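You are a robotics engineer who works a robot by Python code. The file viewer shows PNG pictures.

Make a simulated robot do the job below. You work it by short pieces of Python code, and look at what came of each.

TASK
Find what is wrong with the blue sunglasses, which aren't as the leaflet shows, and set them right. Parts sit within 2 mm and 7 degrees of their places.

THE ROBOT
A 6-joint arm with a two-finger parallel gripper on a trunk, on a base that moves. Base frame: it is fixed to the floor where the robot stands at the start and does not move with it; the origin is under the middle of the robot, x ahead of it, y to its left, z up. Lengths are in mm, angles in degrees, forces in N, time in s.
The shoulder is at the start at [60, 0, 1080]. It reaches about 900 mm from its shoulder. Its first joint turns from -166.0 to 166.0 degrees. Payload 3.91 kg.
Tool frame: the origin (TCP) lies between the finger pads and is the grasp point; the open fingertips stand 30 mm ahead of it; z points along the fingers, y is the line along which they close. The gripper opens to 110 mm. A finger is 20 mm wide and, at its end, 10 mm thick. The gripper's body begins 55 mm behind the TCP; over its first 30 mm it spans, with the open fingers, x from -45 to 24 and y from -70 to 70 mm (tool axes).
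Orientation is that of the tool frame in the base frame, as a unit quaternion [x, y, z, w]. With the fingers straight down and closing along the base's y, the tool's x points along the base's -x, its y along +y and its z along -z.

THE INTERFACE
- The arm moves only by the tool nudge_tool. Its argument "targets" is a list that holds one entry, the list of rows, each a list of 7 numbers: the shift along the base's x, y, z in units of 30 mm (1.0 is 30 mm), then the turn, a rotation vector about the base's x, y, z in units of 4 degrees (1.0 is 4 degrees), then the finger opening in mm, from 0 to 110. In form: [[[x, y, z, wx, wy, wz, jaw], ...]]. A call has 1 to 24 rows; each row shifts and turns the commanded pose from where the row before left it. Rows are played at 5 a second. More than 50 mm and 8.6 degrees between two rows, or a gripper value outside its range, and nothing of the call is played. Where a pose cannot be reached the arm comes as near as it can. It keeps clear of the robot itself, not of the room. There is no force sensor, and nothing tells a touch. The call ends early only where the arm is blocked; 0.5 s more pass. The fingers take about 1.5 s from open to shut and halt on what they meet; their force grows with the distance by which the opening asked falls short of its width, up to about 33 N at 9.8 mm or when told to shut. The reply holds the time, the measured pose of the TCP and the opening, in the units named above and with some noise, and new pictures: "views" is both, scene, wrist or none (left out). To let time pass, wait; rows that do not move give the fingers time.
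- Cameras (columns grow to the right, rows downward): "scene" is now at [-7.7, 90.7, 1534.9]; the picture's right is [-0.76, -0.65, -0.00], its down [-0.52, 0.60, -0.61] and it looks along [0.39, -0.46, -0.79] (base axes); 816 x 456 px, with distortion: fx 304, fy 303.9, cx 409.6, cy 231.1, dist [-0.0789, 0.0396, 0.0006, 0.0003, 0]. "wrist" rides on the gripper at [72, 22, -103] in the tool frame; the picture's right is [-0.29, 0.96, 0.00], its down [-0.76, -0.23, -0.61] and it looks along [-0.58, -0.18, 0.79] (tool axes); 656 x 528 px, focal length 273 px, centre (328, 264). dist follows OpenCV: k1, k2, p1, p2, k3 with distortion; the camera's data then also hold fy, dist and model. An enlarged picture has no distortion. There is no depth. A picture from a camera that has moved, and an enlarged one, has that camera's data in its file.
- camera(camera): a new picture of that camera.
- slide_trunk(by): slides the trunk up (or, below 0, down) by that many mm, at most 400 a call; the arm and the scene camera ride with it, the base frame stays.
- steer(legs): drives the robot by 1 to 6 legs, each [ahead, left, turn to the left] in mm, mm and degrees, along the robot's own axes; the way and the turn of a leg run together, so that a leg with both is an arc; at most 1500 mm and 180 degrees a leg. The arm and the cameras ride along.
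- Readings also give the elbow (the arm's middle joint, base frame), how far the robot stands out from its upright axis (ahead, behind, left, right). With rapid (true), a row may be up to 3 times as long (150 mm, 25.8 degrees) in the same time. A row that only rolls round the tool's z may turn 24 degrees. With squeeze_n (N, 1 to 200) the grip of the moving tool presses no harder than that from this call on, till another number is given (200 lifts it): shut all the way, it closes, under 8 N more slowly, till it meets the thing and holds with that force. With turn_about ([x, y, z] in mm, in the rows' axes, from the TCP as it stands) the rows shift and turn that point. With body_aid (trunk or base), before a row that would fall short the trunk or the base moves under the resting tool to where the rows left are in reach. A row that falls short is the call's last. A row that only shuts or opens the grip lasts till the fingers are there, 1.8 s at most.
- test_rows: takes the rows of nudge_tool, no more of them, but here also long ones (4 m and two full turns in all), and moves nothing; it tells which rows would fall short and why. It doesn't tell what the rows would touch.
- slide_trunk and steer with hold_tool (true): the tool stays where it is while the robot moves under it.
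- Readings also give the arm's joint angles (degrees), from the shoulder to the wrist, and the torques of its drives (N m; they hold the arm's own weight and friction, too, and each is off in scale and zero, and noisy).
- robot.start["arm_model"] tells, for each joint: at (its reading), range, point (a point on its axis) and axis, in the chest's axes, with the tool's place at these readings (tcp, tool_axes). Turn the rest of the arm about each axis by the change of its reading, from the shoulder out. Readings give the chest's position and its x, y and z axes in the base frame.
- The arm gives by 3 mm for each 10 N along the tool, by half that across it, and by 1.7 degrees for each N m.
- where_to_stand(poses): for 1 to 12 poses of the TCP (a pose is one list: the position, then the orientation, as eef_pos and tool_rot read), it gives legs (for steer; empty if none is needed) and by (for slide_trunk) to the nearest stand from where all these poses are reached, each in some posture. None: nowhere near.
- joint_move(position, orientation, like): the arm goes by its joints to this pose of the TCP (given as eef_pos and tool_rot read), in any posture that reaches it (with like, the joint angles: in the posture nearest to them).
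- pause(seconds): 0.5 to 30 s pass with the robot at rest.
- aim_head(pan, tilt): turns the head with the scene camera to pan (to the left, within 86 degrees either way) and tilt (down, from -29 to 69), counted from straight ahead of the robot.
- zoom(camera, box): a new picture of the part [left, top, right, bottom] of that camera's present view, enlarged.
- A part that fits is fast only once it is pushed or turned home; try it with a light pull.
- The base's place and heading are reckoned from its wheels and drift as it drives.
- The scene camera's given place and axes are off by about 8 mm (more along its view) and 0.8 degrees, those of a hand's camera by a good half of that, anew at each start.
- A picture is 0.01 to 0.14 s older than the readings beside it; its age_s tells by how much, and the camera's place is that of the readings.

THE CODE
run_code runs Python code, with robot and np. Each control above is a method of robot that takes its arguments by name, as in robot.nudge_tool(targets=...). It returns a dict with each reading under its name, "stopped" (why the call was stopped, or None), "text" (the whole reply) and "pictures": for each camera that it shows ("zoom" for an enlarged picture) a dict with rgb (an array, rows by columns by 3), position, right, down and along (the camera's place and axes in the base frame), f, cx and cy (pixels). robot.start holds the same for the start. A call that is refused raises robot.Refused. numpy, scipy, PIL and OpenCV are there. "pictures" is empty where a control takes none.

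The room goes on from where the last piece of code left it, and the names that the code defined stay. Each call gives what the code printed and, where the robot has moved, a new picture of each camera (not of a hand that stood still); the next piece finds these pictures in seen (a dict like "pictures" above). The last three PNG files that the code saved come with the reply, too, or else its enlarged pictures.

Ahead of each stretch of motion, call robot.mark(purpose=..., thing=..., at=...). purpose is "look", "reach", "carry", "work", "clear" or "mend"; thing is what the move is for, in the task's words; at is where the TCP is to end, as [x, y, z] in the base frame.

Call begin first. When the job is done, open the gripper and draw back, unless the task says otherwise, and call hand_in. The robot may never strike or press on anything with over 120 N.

Request:
begin()

```text
The code runs in /workdir/runs/start0.
time_s: 0.0
eef_pos: [182.4, -387.0, 1133.4]
tool_rot: [-0.001, 1.0, 0.001, 0.0]
grip_width: 109.9
joint angles: [72.4, 17.9, 0.0, 83.6, 0.0, 78.5, -72.4]
joint torques: [0.03, -9.26, -0.38, -5.99, -0.14, -0.05, -0.08]
elbow: [86.7, -77.3, 1437.1]
trunk travel left (down, up): [-520.0, 70.0]
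robot x, y, heading: [0.9, 4.8, -0.1]
stands out: [296.0, 296.0, 296.0, 458.0]
chest position: [0.3, -1.2, 1080.5]
chest axes: [[1.0, 0.0, 0.0], [0.0, 1.0, 0.0003], [0.0, -0.0003, 1.0]]
head pan, tilt: [-49.6, 52.6]
at 0 s; pictures: scene, wrist
```

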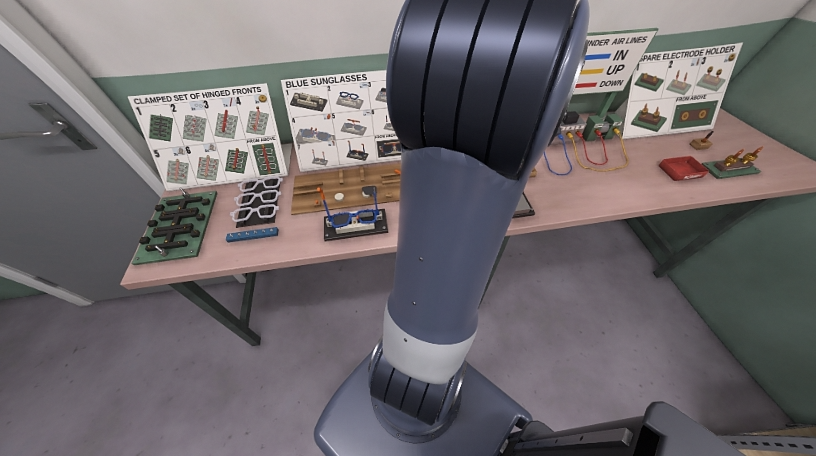

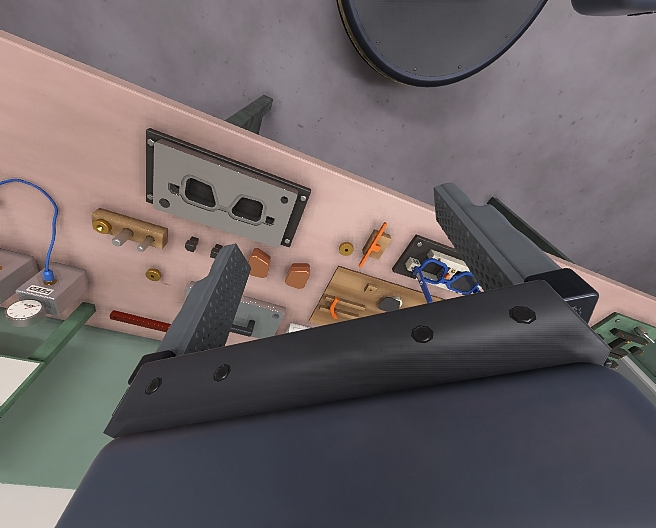

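```python
print(robot.start.keys())
print(robot.start['arm_model'])
for k,v in robot.start['pictures'].items():
    print(k,{a:b for a,b in v.items() if a!='rgb'})
r=robot.zoom(camera='scene',box=[270,60,420,180])
r=robot.zoom(camera='scene',box=[280,150,420,250])
r=robot.zoom(camera='wrist',box=[300,200,500,350])
```

```text
dict_keys(['stopped', 'text', 'time_s', 'eef_pos', 'tool_rot', 'grip_width', 'joint angles', 'joint torques', 'elbow', 'trunk travel left (down, up)', 'robot x, y, heading', 'stands out', 'chest position', 'chest axes', 'head pan, tilt', 'pictures', 'arm_model'])
{'at': [72.4, 17.9, 0.0, 83.64, 0.0, 78.46, -72.4], 'range': [[-164.0, 164.0], [-84.0, 118.0], [0.0, 0.0], [2.0, 152.0], [-164.0, 164.0], [-115.0, 115.0], [-172.0, 172.0]], 'point': [[60.0, 0.3, -165.5], [60.1, 0.4, 0.2], [70.2, -31.6, 104.1], [85.3, -79.0, 355.8], [115.3, -173.7, 304.9], [183.0, -387.1, 259.3], [183.0, -387.1, 189.3]], 'axis': [[0.0, -0.0003, -1.0], [0.9532, 0.3023, -0.0001], [0.0, 0.0, 0.0], [0.9532, 0.3023, -0.0001], [0.2962, -0.934, -0.1998], [0.9532, 0.3023, -0.0002], [-0.0001, -0.0003, -1.0]], 'slides': [False, False, False, False, False, False, False], 'tcp': [183.0, -387.1, 54.3], 'tool_axes': [[-1.0, 0.0, 0.0001], [0.0, 1.0, -0.0003], [-0.0001, -0.0003, -1.0]]}
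scene {'position': array([  -7.7,   90.7, 1534.9]), 'right': array([-7.612e-01, -6.485e-01, -3.000e-04]), 'down': array([-0.5151,  0.605 , -0.6072]), 'along': array([ 0.3939, -0.4621, -0.7946]), 'f': 304.0, 'cx': 409.6, 'cy': 231.1, 'fy': 303.9, 'dist': array([-0.0789,  0.0396,  0.0006,  0.0003,  0.    ]), 'model': 'radial', 'age_s': 0.063}
wrist {'position': array([ 110.5, -365.7, 1237.5]), 'right': array([ 2.902e-01,  9.570e-01, -6.000e-04]), 'down': array([ 0.7604, -0.2302,  0.6074]), 'along': array([ 0.5811, -0.1767, -0.7944]), 'f': 272.8, 'cx': 328.0, 'cy': 264.0, 'age_s': 0.065}
at 0 s; pictures: 002_zoom.png, 003_zoom.png, 004_zoom.png
```

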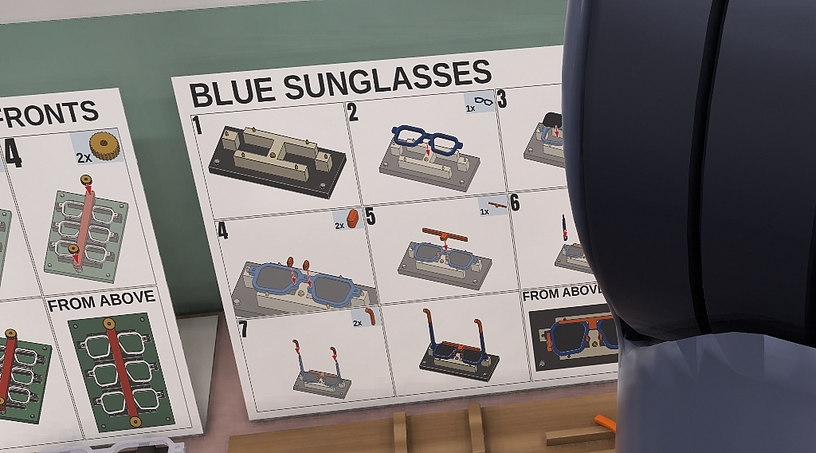

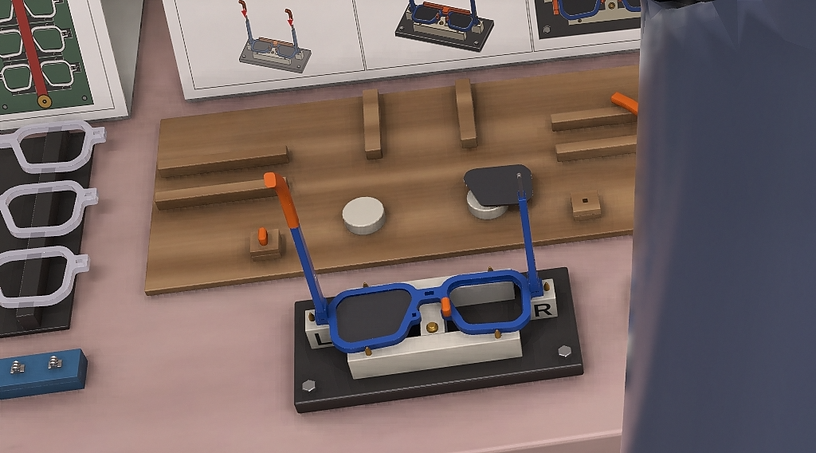

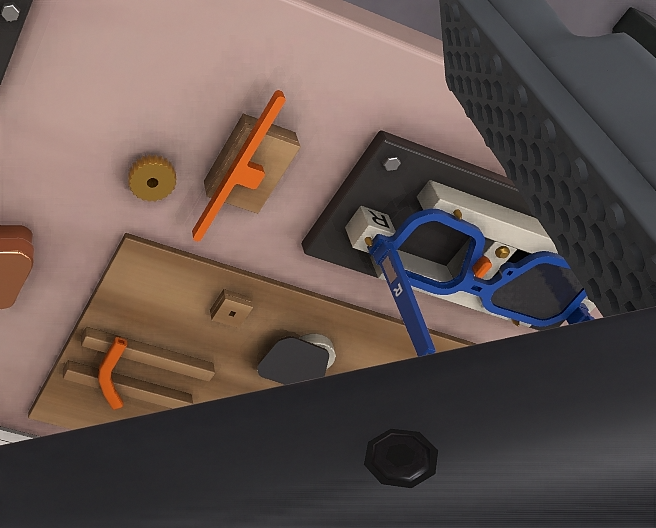

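```python
r=robot.zoom(camera='scene',box=[280,78,350,130])
r=robot.zoom(camera='scene',box=[285,110,365,170])
r=robot.zoom(camera='scene',box=[335,110,415,170])
```

```text
at 0 s; pictures: 005_zoom.png, 006_zoom.png, 007_zoom.png
```

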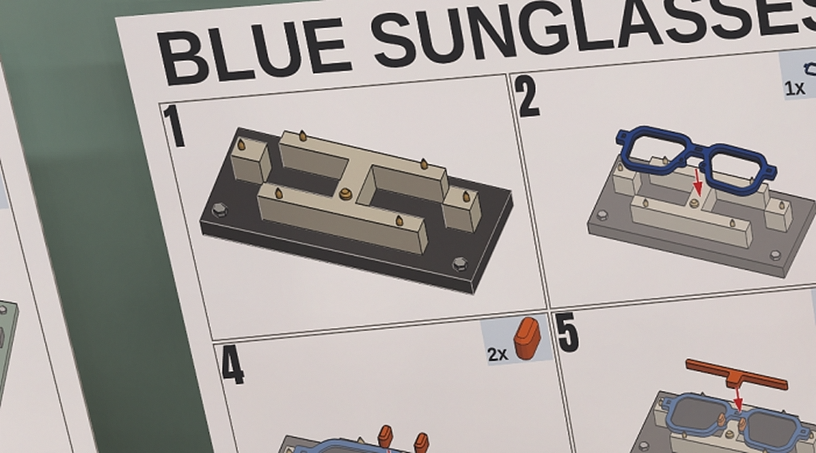

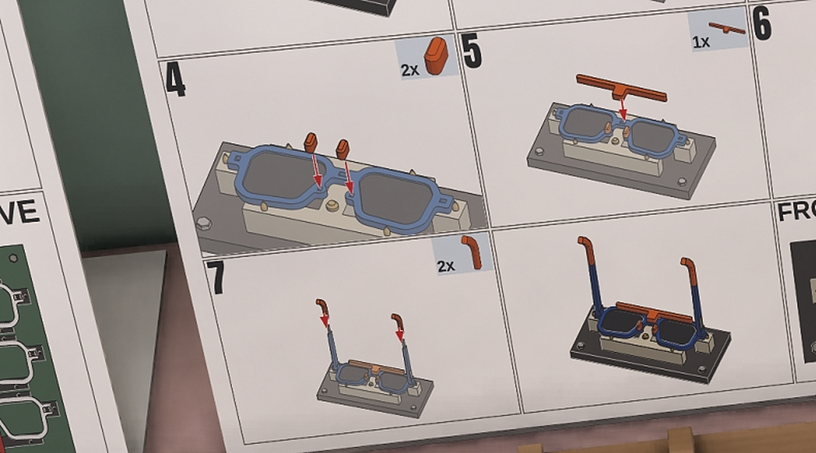

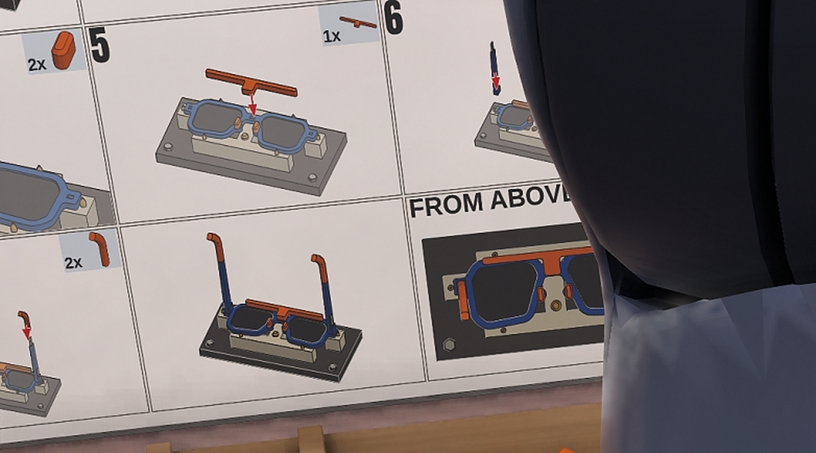

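```python
r=robot.zoom(camera='scene',box=[310,180,400,245])
r=robot.zoom(camera='wrist',box=[390,220,500,310])
r=robot.zoom(camera='wrist',box=[305,255,415,345])
```

```text
at 0 s; pictures: 008_zoom.png, 009_zoom.png, 010_zoom.png
```

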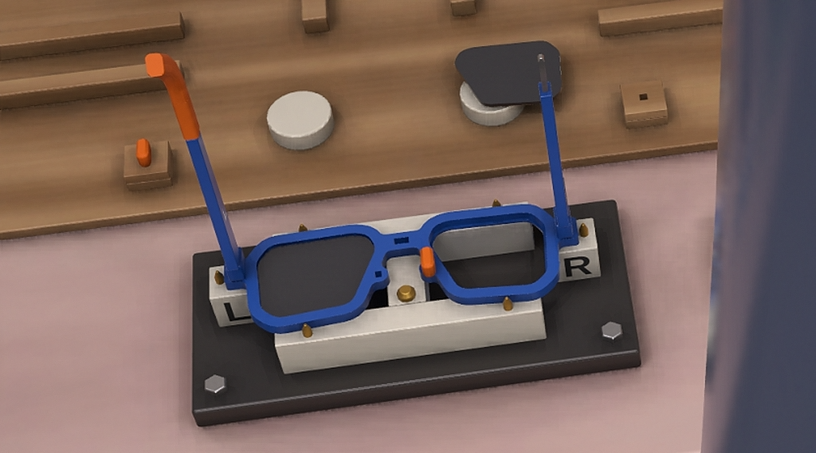

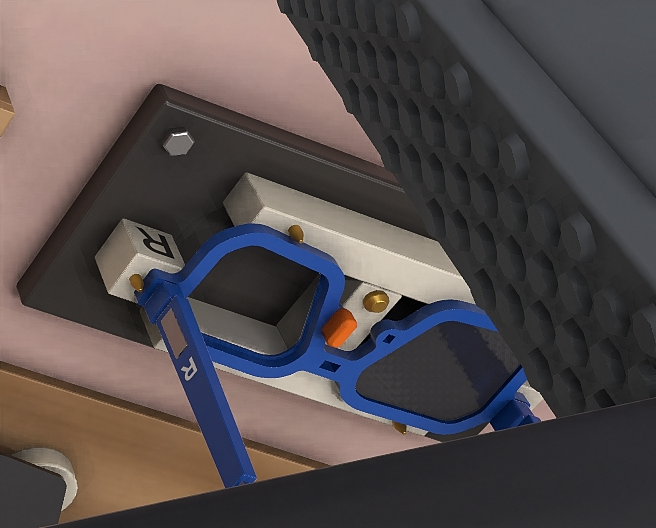

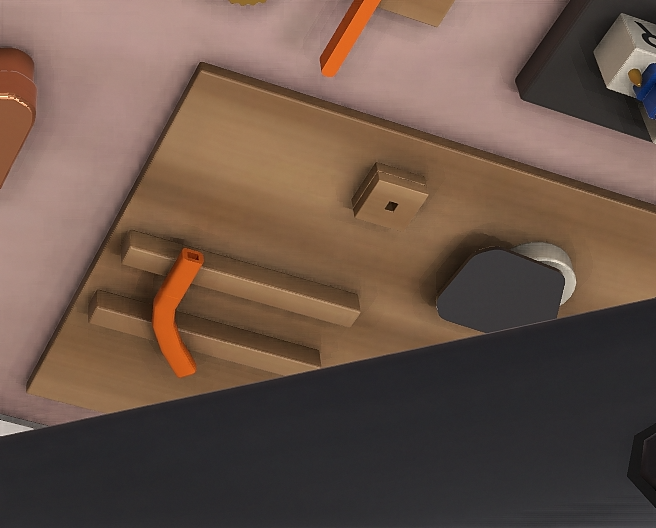

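```python
import cv2, json
from PIL import Image, ImageDraw
from scipy.spatial.transform import Rotation as Rot
from scipy.optimize import least_squares
np.set_printoptions(precision=2,suppress=True,linewidth=150)
def camR(p): return np.array([p['right'],p['down'],p['along']],float)
def ray(p,u,v):
    fy=p.get('fy',p['f'])
    if p.get('dist') is not None:
        K=np.array([[p['f'],0,p['cx']],[0,fy,p['cy']],[0,0,1]])
        x,y=cv2.undistortPoints(np.array([[[u,v]]],float),K,np.array(p['dist'],float))[0,0]
    else:
        x,y=(u-p['cx'])/p['f'],(v-p['cy'])/fy
    d=camR(p).T@np.array([x,y,1.]); return np.array(p['position'],float),d/np.linalg.norm(d)
def proj(p,X):
    X=np.atleast_2d(np.array(X,float)); c=(X-np.array(p['position']))@camR(p).T
    x,y=c[:,0]/c[:,2],c[:,1]/c[:,2]
    if p.get('dist') is not None:
        k1,k2,p1,p2,k3=p['dist']; r2=x*x+y*y; s=1+k1*r2+k2*r2**2+k3*r2**3
        x,y=x*s+2*p1*x*y+p2*(r2+2*x*x), y*s+p1*(r2+2*y*y)+2*p2*x*y
    return np.c_[x*p['f']+p['cx'],y*p.get('fy',p['f'])+p['cy']]
def onz(p,u,v,z):
    o,d=ray(p,u,v); return o+d*(z-o[2])/d[2]
def tri(*obs):
    A=np.zeros((3,3));b=np.zeros(3);rs=[]
    for p,u,v in obs:
        o,d=ray(p,u,v);M=np.eye(3)-np.outer(d,d);A+=M;b+=M@o;rs.append((o,M))
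    X=np.linalg.solve(A,b); return X,[round(float(np.linalg.norm(M@(X-o))),2) for o,M in rs]
def Z(cam,box): return robot.zoom(camera=cam,box=box)['pictures']['zoom']
s8=Z('scene',[310,180,400,245]); w9=Z('wrist',[390,220,500,310]); w10=Z('wrist',[305,255,415,345])
print({a:b for a,b in s8.items() if a!='rgb'})
print('brass',tri((s8,406,292),(w9,376,299)))
print('bolt R',tri((s8,611,329),(w9,178,141)))
print('bridge hole',tri((s8,401,241),(w9,329,366)))
print('pad hole L',tri((s8,378,274),(w9,388,339)))
print('pin R',tri((s8,583,226),(w9,134,281)))
print('pad holder R hole',tri((s8,643,97),(w10,391,206)))
print('lens',tri((s8,510,72),(w10,500,292)))
```

```text
{'position': array([  -7.7,   90.7, 1534.9]), 'right': array([-0.76, -0.65, -0.  ]), 'down': array([-0.52,  0.6 , -0.61]), 'along': array([ 0.39, -0.46, -0.79]), 'f': 2094.1, 'cx': 787.8, 'cy': 355.9, 'age_s': 0.063}
brass (array([ 484.77, -234.5 ,  839.12]), [0.65, 0.65])
bolt R (array([ 415.49, -286.04,  822.86]), [2.24, 2.24])
bridge hole (array([ 505.01, -251.15,  843.2 ]), [1.12, 1.12])
pad hole L (array([ 499.38, -232.26,  842.45]), [1.08, 1.08])
pin R (array([ 450.39, -308.22,  843.79]), [1.1, 1.1])
pad holder R hole (array([ 493.65, -392.  ,  831.24]), [2.03, 2.03])
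lens (array([ 552.07, -363.41,  828.74]), [0.1, 0.1])
at 0 s; pictures: 011_zoom.png, 012_zoom.png, 013_zoom.png
```

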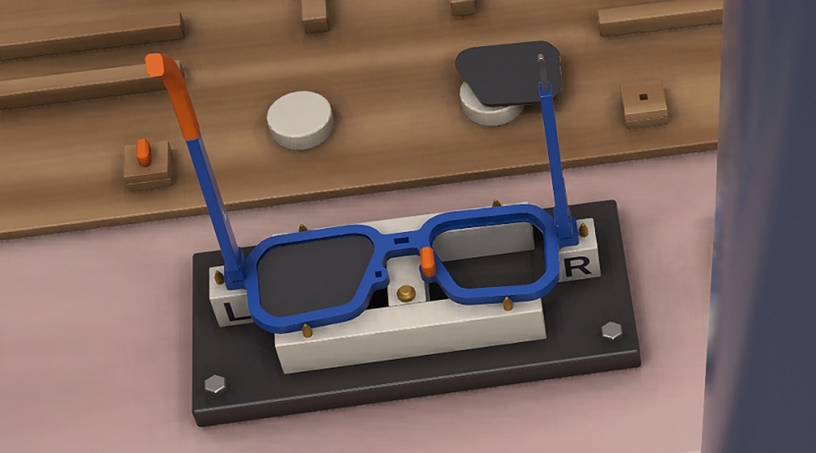

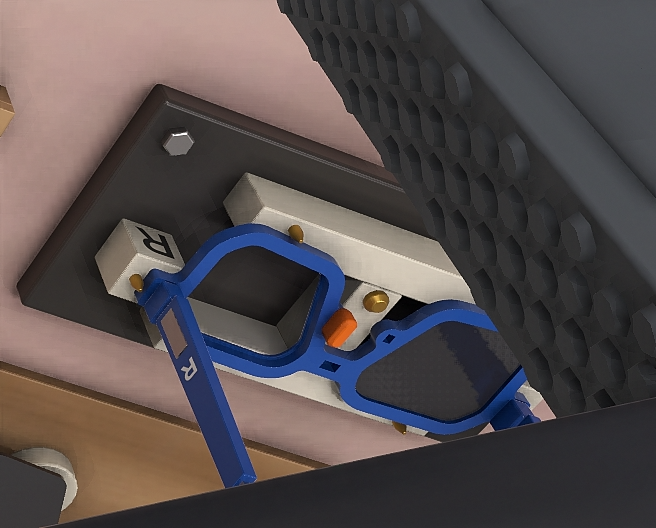

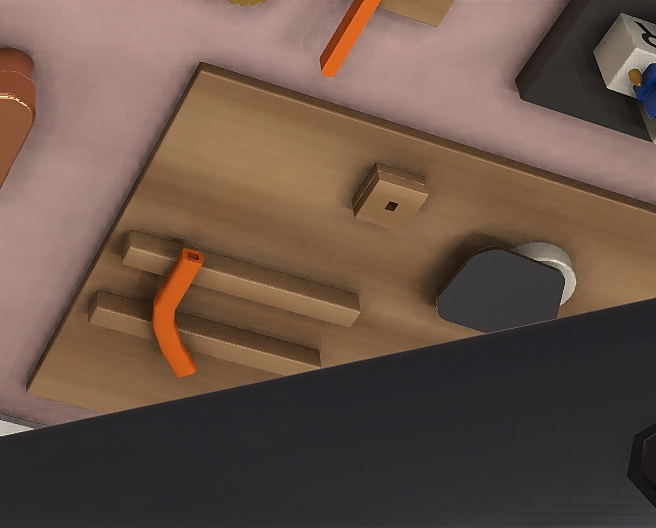

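```python
for n,uv in dict(pinL=(219,276),pinR=(583,226),pTL=(303,229),pTR=(496,204),pBL=(307,329),pBR=(508,302)).items():
    print(n,onz(s8,*uv,843))
for n,uv in dict(bl=(215,383),br=(611,329),cBL=(194,413),cBR=(640,353),cTL=(193,254),cTR=(615,200)).items():
    print(n,onz(s8,*uv,820))
def ortho(p,c,ang,w,h,z,s=4):
    # picture: right = a, up = b
    a=np.array([np.cos(np.radians(ang)),np.sin(np.radians(ang)),0]); b=np.array([-a[1],a[0],0])
    W,H=int(w*s),int(h*s)
    uu,vv=np.meshgrid((np.arange(W)-W/2)/s,(H/2-np.arange(H))/s)
    X=np.array([c[0],c[1],z])+uu[...,None]*a+vv[...,None]*b
    q=proj(p,X.reshape(-1,3)).reshape(H,W,2).astype(np.float32)
    return cv2.remap(np.ascontiguousarray(p['rgb']),q[...,0],q[...,1],cv2.INTER_CUBIC)
sA=Z('scene',[270,150,420,260])
wA=Z('wrist',[280,190,500,370])
Image.fromarray(ortho(sA,(500,-300),-133,450,320,828,2.2)).save('o1.png')
Image.fromarray(ortho(wA,(500,-300),-133,550,320,828,2)).save('o2.png')
```

```text
pinL [ 548.72 -186.51  843.  ]
pinR [ 449.63 -308.04  843.  ]
pTL [ 541.39 -227.64  843.  ]
pTR [ 487.67 -292.46  843.  ]
pBL [ 498.24 -191.59  843.  ]
pBR [ 444.31 -256.63  843.  ]
bl [ 522.83 -156.    820.  ]
br [ 414.62 -286.5   820.  ]
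cBL [ 517.37 -139.98  820.  ]
cBR [ 396.11 -285.03  820.  ]
cTL [ 585.9  -196.53  820.  ]
cTR [ 464.59 -342.06  820.  ]
at 0 s; pictures: o1.png, o2.png
```

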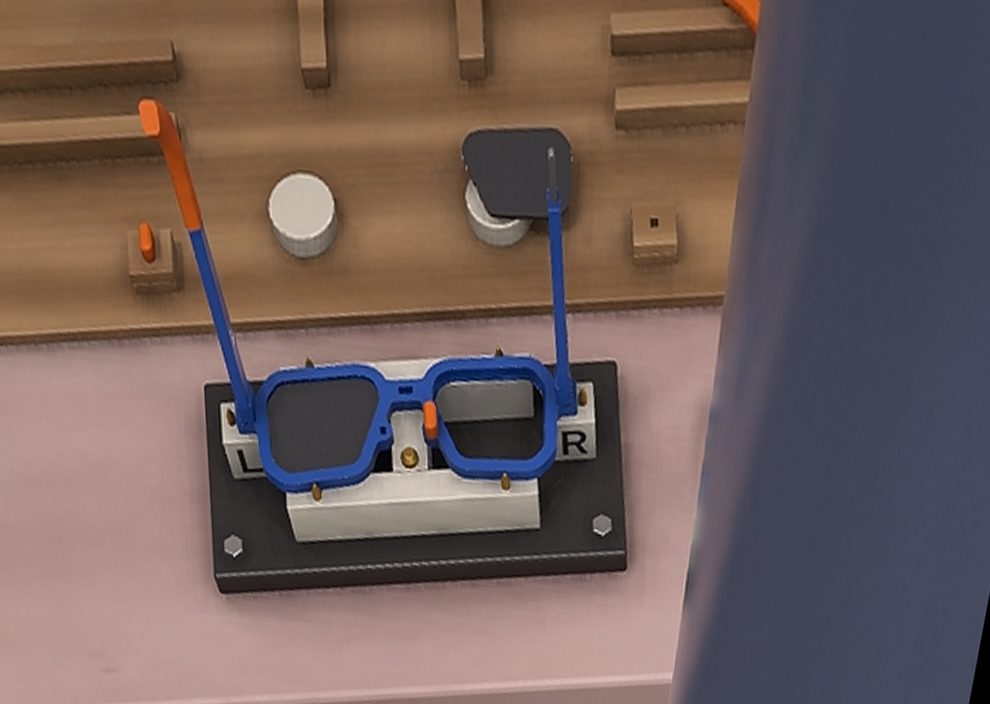

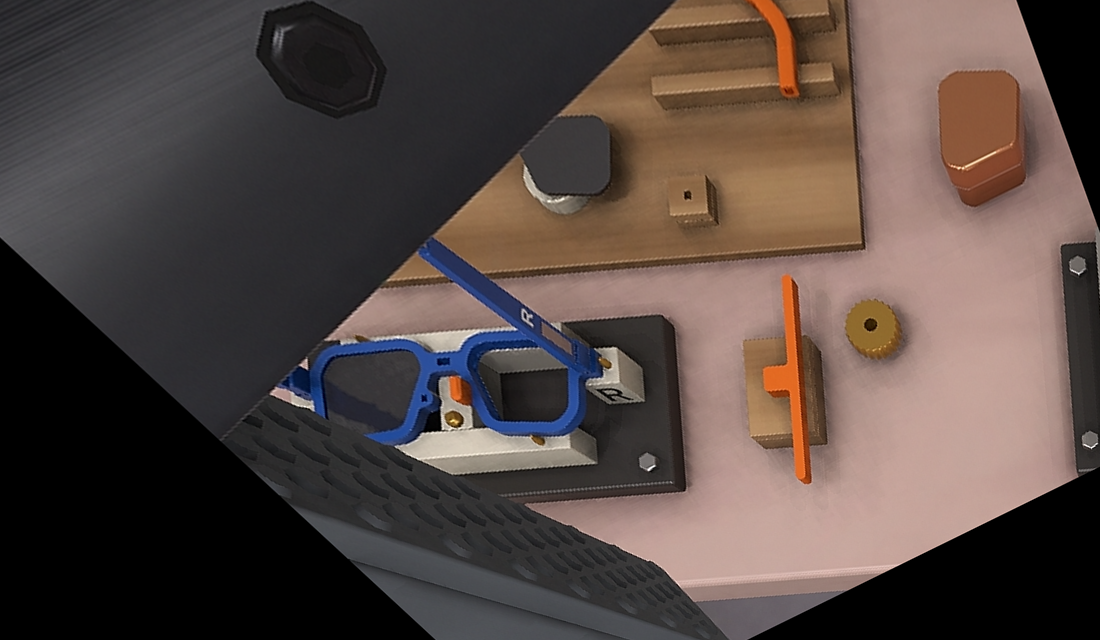

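```python
ANG=-129.3
A=np.array([np.cos(np.radians(ANG)),np.sin(np.radians(ANG)),0]); B=np.array([-A[1],A[0],0]); UP=np.array([0,0,1.])
O=np.array([499.2,-247.3,0]); M=np.array([A,B,UP])
def toT(X): return (np.array(X,float)-O)@M.T
def toW(t): return np.array(t,float)@M+O
def onplane(p,u,v,n,X0):
    o,d=ray(p,u,v); return o+d*((X0-o)@n)/(d@n)
print('cam',toT(s8['position']),toT(w9['position']),'shoulder',toT([60,0,1080]))
baseR=onz(s8,567,238,846); baseL=onz(s8,236,283,846); print(toT(baseR),toT(baseL))
for n,uv in dict(Rblue=(545,92),Rwire=(541,56),Ltipbot=(193,138),Ltop=(168,62),Lend=(154,64)).items():
    print(n,toT(onplane(s8,*uv,B,toW([0,2,0]))))
print('lens',toT(onz(s8,510,72,832)),'padL',toT(onz(s8,143,152,838)))
w0=robot.start['pictures']['wrist']
wb=Z('wrist',[330,205,420,280])
print('bar',toT(onz(w0,386,222,835)),toT(onz(w0,360,273,835)))
print('tip',toT(onz(w10,192,256,828)),toT(onz(w10,185,372,828)))
sc=Z('scene',[490,100,640,240])
```

```text
cam [  59.5  -606.34 1534.9 ] [ 337.82 -225.8  1237.5 ] shoulder [  86.81 -496.51 1080.  ]
[ 70.69  -8.1  846.  ] [-70.76  -8.02 846.  ]
Rblue [ 69.61   2.   925.41]
Rwire [ 69.88   2.   945.6 ]
Ltipbot [-71.1    2.   925.02]
Ltop [-71.14   2.   967.14]
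Lend [-76.43   2.   967.01]
lens [ 56.36 111.26 832.  ] padL [-112.08   84.06  838.  ]
bar [165.07 -59.26 835.  ] [156.03  55.41 835.  ]
tip [166.71 141.   828.  ] [144.6  198.38 828.  ]
at 0 s; pictures: 016_zoom.png, 017_zoom.png
```

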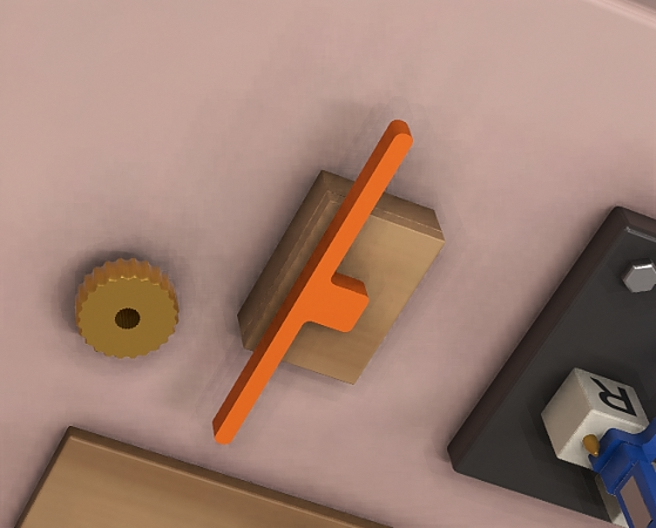

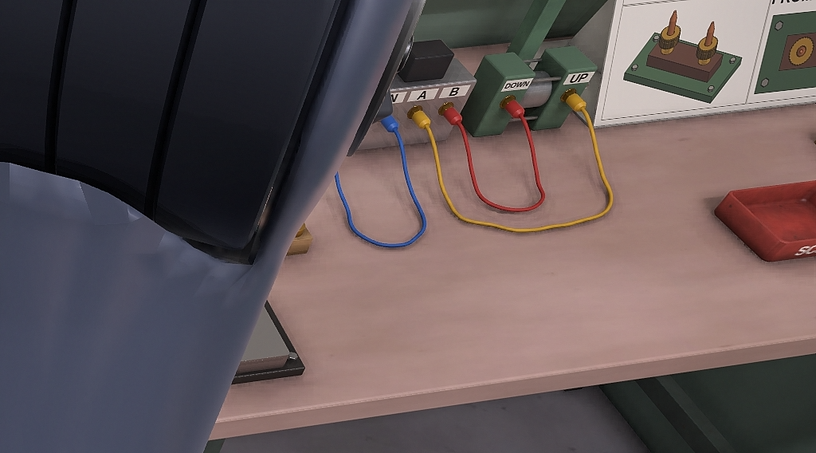

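```python
def show(r):
    print({k:r[k] for k in ['stopped','time_s','eef_pos','tool_rot','grip_width','joint angles','robot x, y, heading','chest position'] if k in r})
robot.mark(purpose='look',thing='leaflet and blue sunglasses',at=[182.4,-387.0,1133.4])
r=robot.steer(legs=[[0,0,-45]],hold_tool=True); show(r)
r=robot.aim_head(pan=6,tilt=45); show(r)
s1=r['pictures']['scene']; print({a:b for a,b in s1.items() if a!='rgb'}); print(toT(s1['position']))
```

```text
{'stopped': None, 'time_s': 6.7, 'eef_pos': [181.2, -389.0, 1134.6], 'tool_rot': [0.002, 1.0, 0.0, 0.0], 'grip_width': 109.9, 'joint angles': [22.9, 12.8, 0.0, 89.8, 0.0, 77.3, -67.9], 'robot x, y, heading': [1.1, 1.5, -45.6], 'chest position': [0.8, -1.0, 1080.5]}
{'stopped': None, 'time_s': 8.3, 'eef_pos': [181.1, -389.0, 1134.6], 'tool_rot': [0.002, 1.0, 0.0, 0.0], 'grip_width': 109.9, 'joint angles': [23.0, 12.8, 0.0, 89.8, 0.0, 77.3, -67.9], 'robot x, y, heading': [1.1, 1.5, -45.6], 'chest position': [0.8, -0.9, 1080.5]}
{'position': array([ 135.5,   93.8, 1546. ]), 'right': array([-0.63, -0.77,  0.  ]), 'down': array([-0.55,  0.45, -0.71]), 'along': array([ 0.55, -0.45, -0.71]), 'f': 304.0, 'cx': 409.6, 'cy': 231.1, 'fy': 303.9, 'dist': array([-0.08,  0.04,  0.  ,  0.  ,  0.  ]), 'model': 'radial', 'age_s': 0.062}
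[ -33.6  -497.49 1546.  ]
at 8 s; pictures: scene, wrist
```

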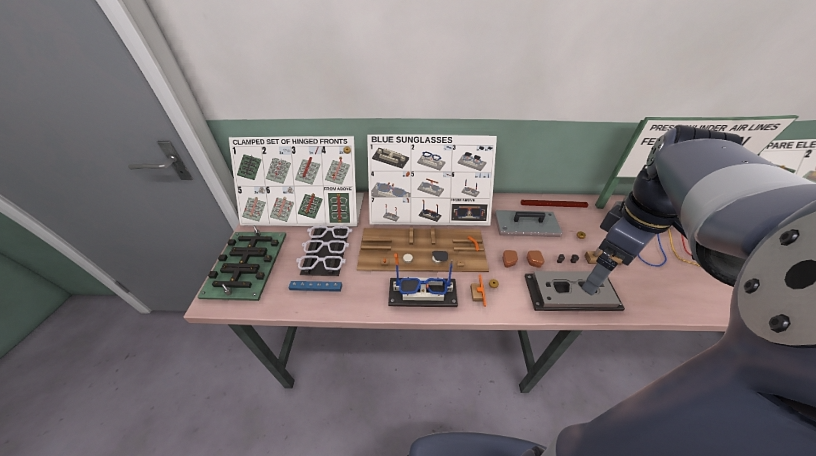

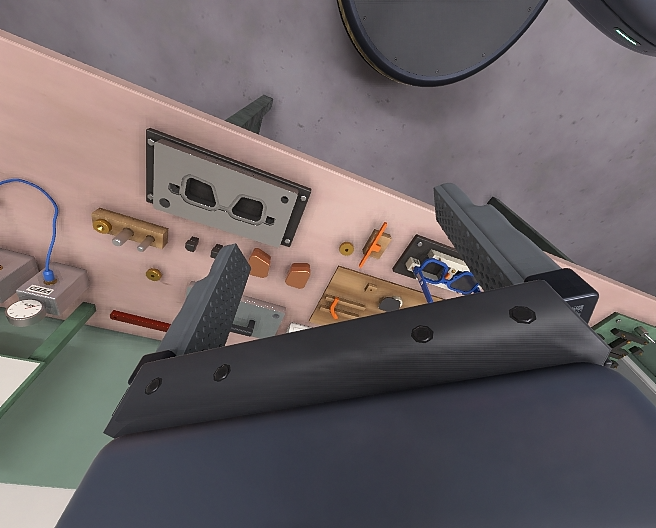

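```python
l1=Z('scene',[362,132,502,228]); l2=Z('scene',[440,140,505,198]); l3=Z('scene',[440,195,500,228])
```

```text
at 8 s; pictures: 021_zoom.png, 022_zoom.png, 023_zoom.png
```

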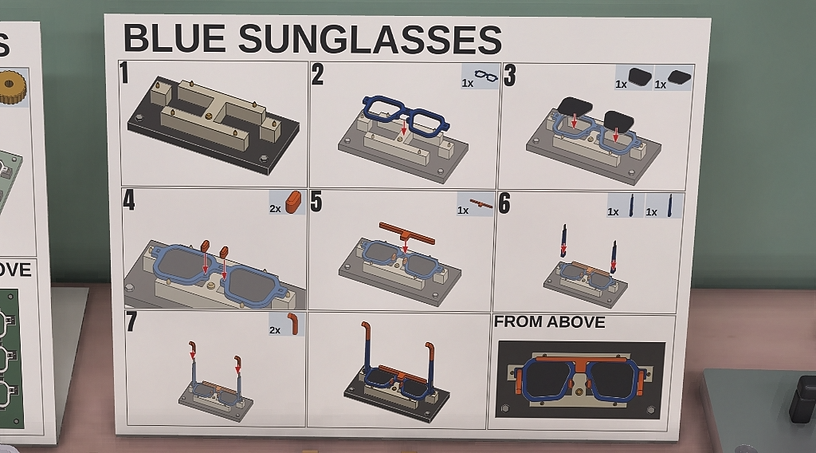

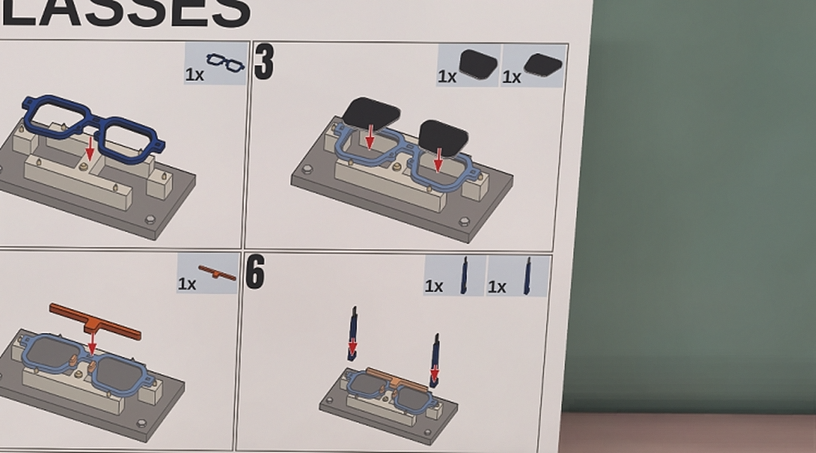

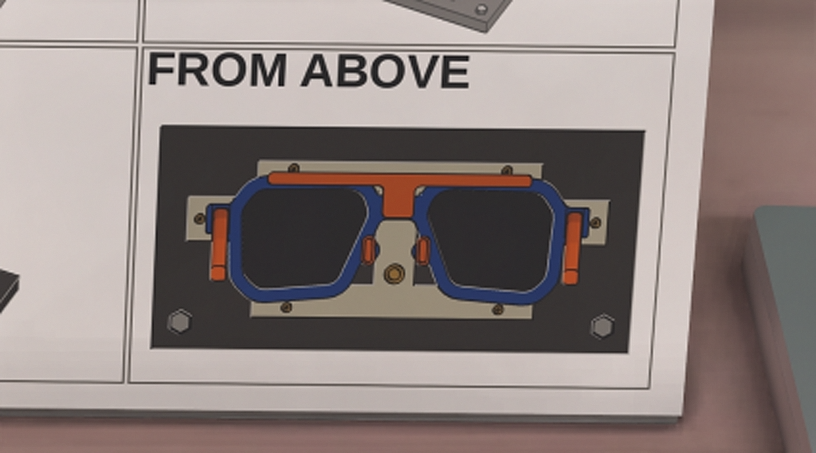

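```python
j1=Z('scene',[380,245,470,310]); j2=Z('scene',[355,222,510,312]); g1=Z('scene',[565,180,700,305])
```

```text
at 8 s; pictures: 024_zoom.png, 025_zoom.png, 026_zoom.png
```

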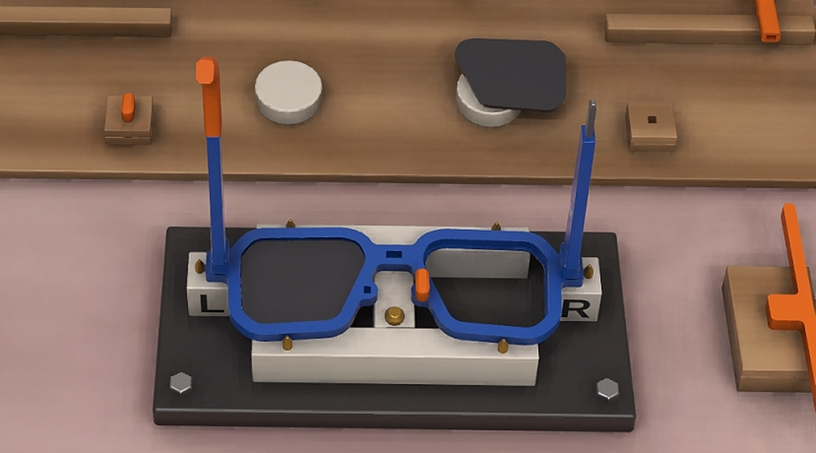

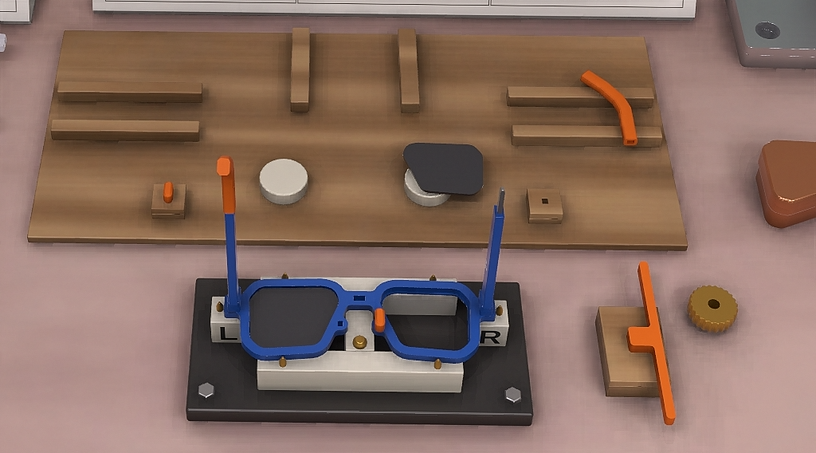

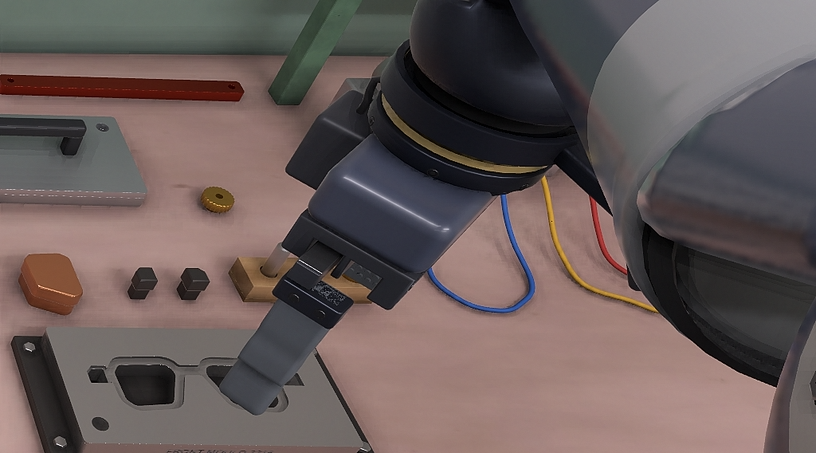

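```python
def Rq(q): return Rot.from_quat(q).as_matrix()
last=r
def toolpts(r,P): return np.array(r['eef_pos'])+np.atleast_2d(np.array(P,float))@Rq(r['tool_rot']).T
rr=robot.camera(camera='wrist'); print(rr.keys())
w1=rr['pictures']['wrist']
Rt=Rq(last['tool_rot']); print('cam in tool',Rt.T@(w1['position']-np.array(last['eef_pos']))); print(np.round(camR(w1)@Rt,4).tolist())
fa=Z('wrist',[170,230,280,320]); fb=Z('wrist',[420,170,530,260])
def draw(p,pts,name,col=(0,255,0),lines=None,sc=1):
    im=Image.fromarray(p['rgb']); 
    if sc!=1: im=im.resize((im.width*sc,im.height*sc),Image.BICUBIC)
    d=ImageDraw.Draw(im)
    if pts is not None:
        for u,v in (proj(p,pts)+0.5)*sc-0.5: d.ellipse([u-2,v-2,u+2,v+2],outline=col)
    for L in lines or []:
        d.line([tuple(x) for x in (proj(p,L)+0.5)*sc-0.5],fill=col,width=1)
    im.save(name)
def fing(r,w=None):
    w=r['grip_width'] if w is None else w
    L=[]
    for s in (-1,1):
        L.append(toolpts(r,[[10,s*w/2,-20],[10,s*w/2,30],[-10,s*w/2,30],[-10,s*w/2,-20]]))
        L.append(toolpts(r,[[10,s*w/2,30],[10,s*(w/2+10),30],[10,s*(w/2+10),10]]))
    return L
draw(fa,None,'a.png',lines=fing(last)); draw(fb,None,'b.png',lines=fing(last))
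box=[toolpts(last,[[24,70,z],[-45,70,z],[-45,-70,z],[24,-70,z],[24,70,z]]) for z in (-55,-85)]
draw(g1,toolpts(last,[[72,22,-103]]),'c.png',lines=fing(last)+box)
```

```text
dict_keys(['stopped', 'text', 'taken', 'pictures'])
cam in tool [  72.49   21.51 -102.5 ]
[[-0.2922, 0.9564, -0.0002], [-0.7593, -0.2321, -0.608], [-0.5815, -0.1774, 0.794]]
at 8 s; pictures: a.png, b.png, c.png
```

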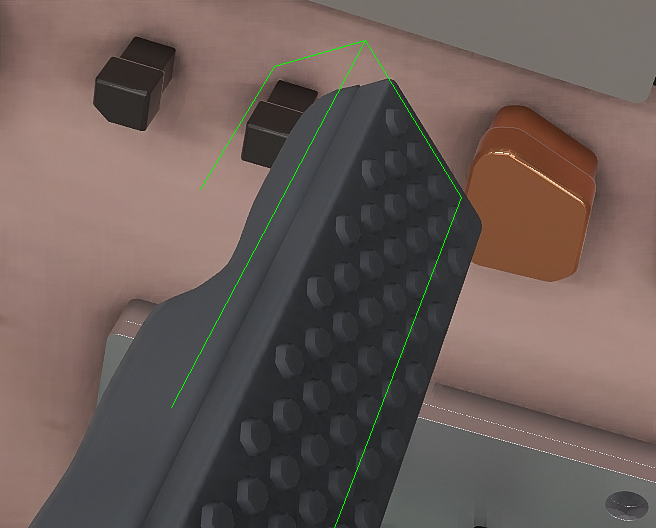

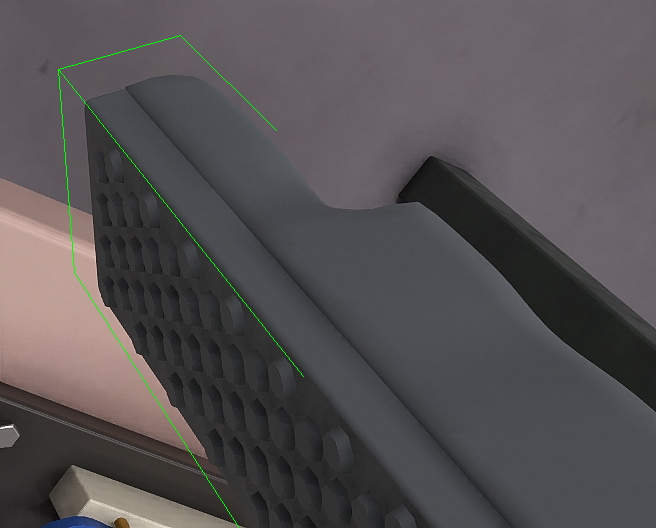

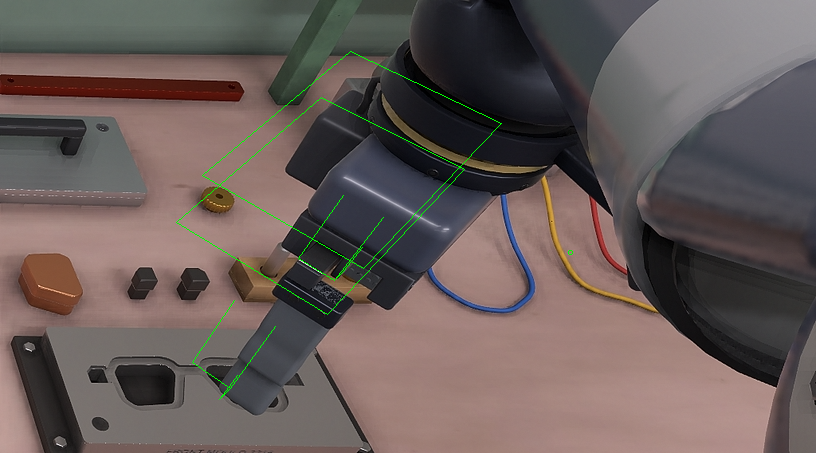

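```python
for i in range(4):
    p=robot.camera(camera='wrist')['pictures']['wrist']; print(p['position'],np.round(p['along'],4).tolist(),p['f'])
print(r['text'])
def Rtool(x,z):
    x=np.array(x,float);z=np.array(z,float);x/=np.linalg.norm(x);z/=np.linalg.norm(z)
    return np.c_[x,np.cross(z,x),z]
def Rz(d): return Rot.from_euler('z',d,degrees=True).as_matrix()
RA=Rtool(A,-UP)
cmd={'p':np.array(last['eef_pos'],float),'R':Rq(last['tool_rot']),'w':110.}
def mkrows(wps,step=40,astep=7.5):
    p,R,w=cmd['p'].copy(),cmd['R'].copy(),cmd['w']; rows=[]
    for wp in wps:
        p1=np.array(wp[0],float) if wp[0] is not None else p
        R1=wp[1] if wp[1] is not None else R
        w1=wp[2] if wp[2] is not None else w
        st=wp[3] if len(wp)>3 else step
        rv=Rot.from_matrix(R1@R.T).as_rotvec(degrees=True)
        n=max(1,int(np.ceil(max(np.linalg.norm(p1-p)/st,np.linalg.norm(rv)/astep)-1e-6)))
        for i in range(n):
            rows.append([*map(float,(p1-p)/n/30),*map(float,rv/n/4),float(w+(w1-w)*(i+1)/n)])
        p,R,w=p1,R1,w1
    return rows,(p,R,w)
LOG=[]
def go(wps,views='none',step=40,astep=7.5,**kw):
    global last
    rows,(p,R,w)=mkrows(wps,step,astep)
    assert len(rows)<=24,len(rows)
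    r=robot.nudge_tool(targets=[rows],views=views,**kw)
    cmd.update(p=p,R=R,w=w); last=r
    e=Rot.from_matrix(Rq(r['tool_rot'])@R.T).as_rotvec(degrees=True)
    print('t',r['time_s'],'stopped',r['stopped'],'T',toT(r['eef_pos']),'err',M@(np.array(r['eef_pos'])-p),'rot err',M@e,'w',r['grip_width'])
    LOG.append((p.copy(),R.copy(),r))
    return r
def test(wps,**kw):
    rows,_=mkrows(wps,**kw); print(len(rows),robot.test_rows(targets=[rows])['text'])
test([(toW([150,30,1020]),RA,70),(toW([56,111,930]),RA,60),(toW([56,111,862]),RA,60)])
```

```text
[ 108.7 -367.2 1237.1] [0.5808, -0.1797, -0.794] 272.8
[ 108.7 -367.2 1237.1] [0.5808, -0.1797, -0.794] 272.8
[ 108.7 -367.2 1237.1] [0.5808, -0.1797, -0.794] 272.8
[ 108.7 -367.2 1237.1] [0.5808, -0.1797, -0.794] 272.8
time_s: 8.3
eef_pos: [181.1, -389.0, 1134.6]
tool_rot: [0.002, 1.0, 0.0, 0.0]
grip_width: 109.9
joint angles: [23.0, 12.8, 0.0, 89.8, 0.0, 77.3, -67.9]
joint torques: [0.09, -7.99, -0.4, -6.25, -0.09, -0.11, -0.06]
elbow: [61.0, -92.3, 1443.2]
trunk travel left (down, up): [-520.0, 70.0]
robot x, y, heading: [1.1, 1.5, -45.6]
stands out: [461.0, 296.0, 296.0, 296.0]
chest position: [0.8, -0.9, 1080.5]
chest axes: [[0.7035, -0.7107, -0.0003], [0.7107, 0.7035, -0.0002], [0.0004, -0.0001, 1.0]]
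head pan, tilt: [6.0, 45.1]
13 every row is in reach
at 8 s; pictures: scene, wrist
```

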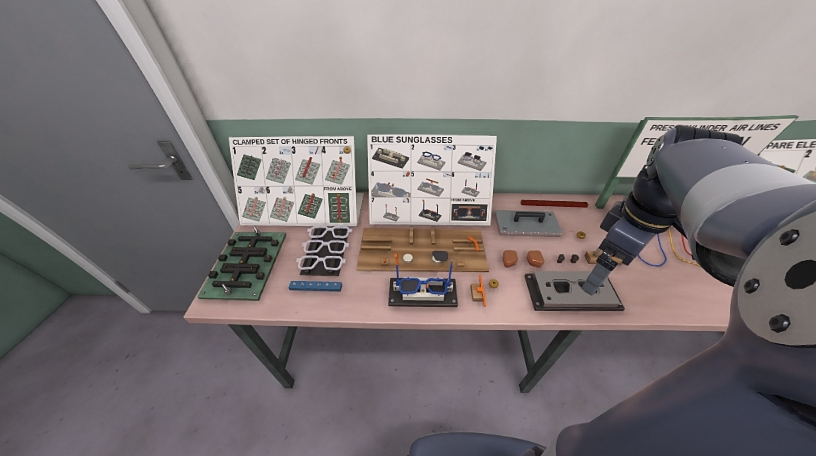

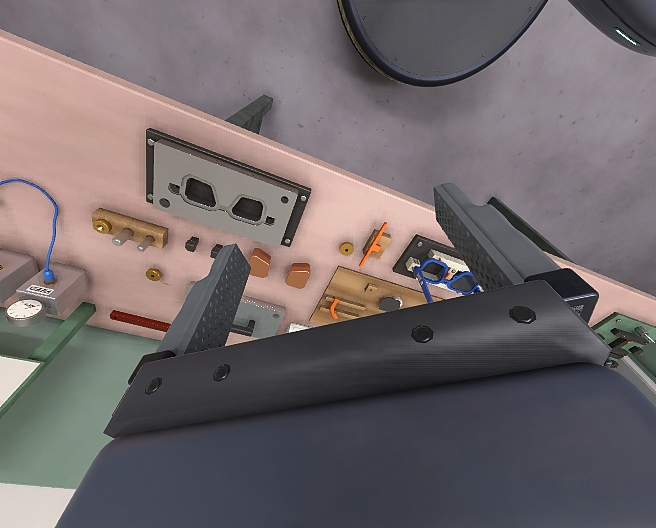

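```python
def C(cam): return robot.camera(camera=cam)['pictures'][cam]
def ZA(cam,t,k=6,full=None):
    p=full or C(cam); H,W=p['rgb'].shape[:2]
    u,v=proj(p,toW(t))[0]; w,h=W/k,H/k
    l=min(max(u-w/2,0),W-w); tp=min(max(v-h/2,0),H-h)
    return Z(cam,[int(l),int(tp),int(l+w),int(tp+h)])
def save(p,n): Image.fromarray(p['rgb']).save(n)
robot.mark(purpose='reach',thing='right lens',at=toW([56,111,862]).tolist())
r=go([(toW([130,20,990]),RA,70)])
V1={'r':r,'full':C('wrist')}
for n,t,k in [('jig',[10,-10,843],3.2),('R',[40,-10,843],6),('L',[-35,-10,843],6),('lens',[56,111,830],6),('bar',[155,0,830],2.6),('barc',[155,0,830],6),('tip',[160,165,828],5),('wire',[70,2,935],6),('padR',[112,88,828],6),('padL',[-112,84,830],6)]:
    V1[n]=ZA('wrist',t,k,V1['full'])
save(V1['jig'],'a.png');save(V1['lens'],'b.png');save(V1['bar'],'c.png')
Rt=Rq(r['tool_rot']); print('cam in tool',Rt.T@(V1['full']['position']-np.array(r['eef_pos'])), cmd['R'].T@(V1['full']['position']-cmd['p']))
```

```text
t 11.2 stopped None T [130.75  18.5  988.9 ] err [ 0.75 -1.5  -1.1 ] rot err [-0.05 -0.1  -0.03] w 70.0
cam in tool [  72.28   19.75 -105.35] [  72.83   21.2  -104.4 ]
at 11 s; pictures: scene, wrist, a.png, b.png, c.png
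```

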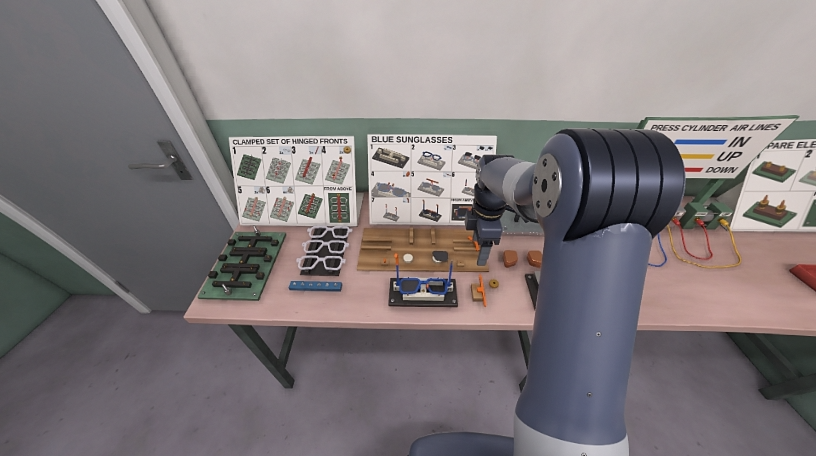

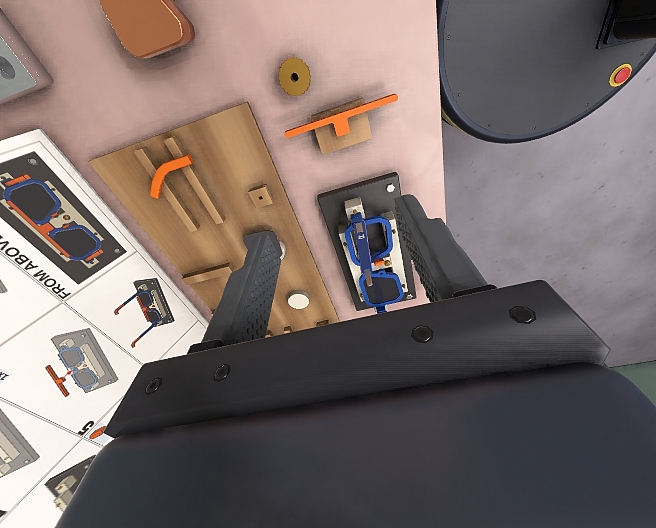

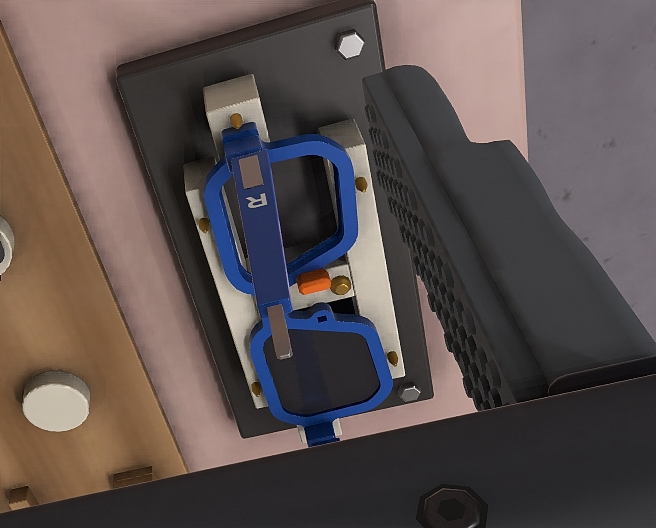

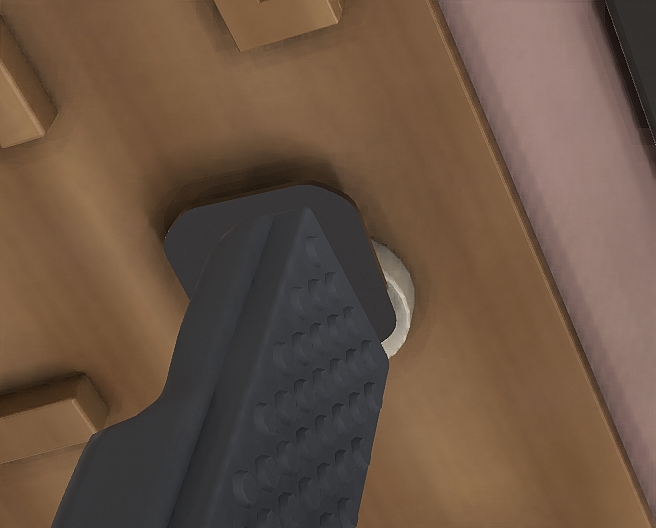

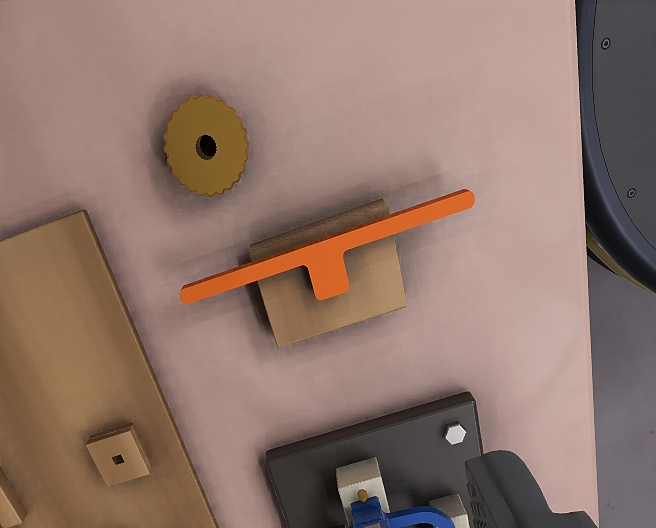

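```python
save(V1['R'],'a.png');save(V1['L'],'b.png'); V1['sg']=Z('scene',[430,190,550,275]); save(V1['sg'],'c.png')
V1['sj']=Z('scene',[380,245,470,310])
```

```text
at 11 s; pictures: a.png, b.png, c.png
```

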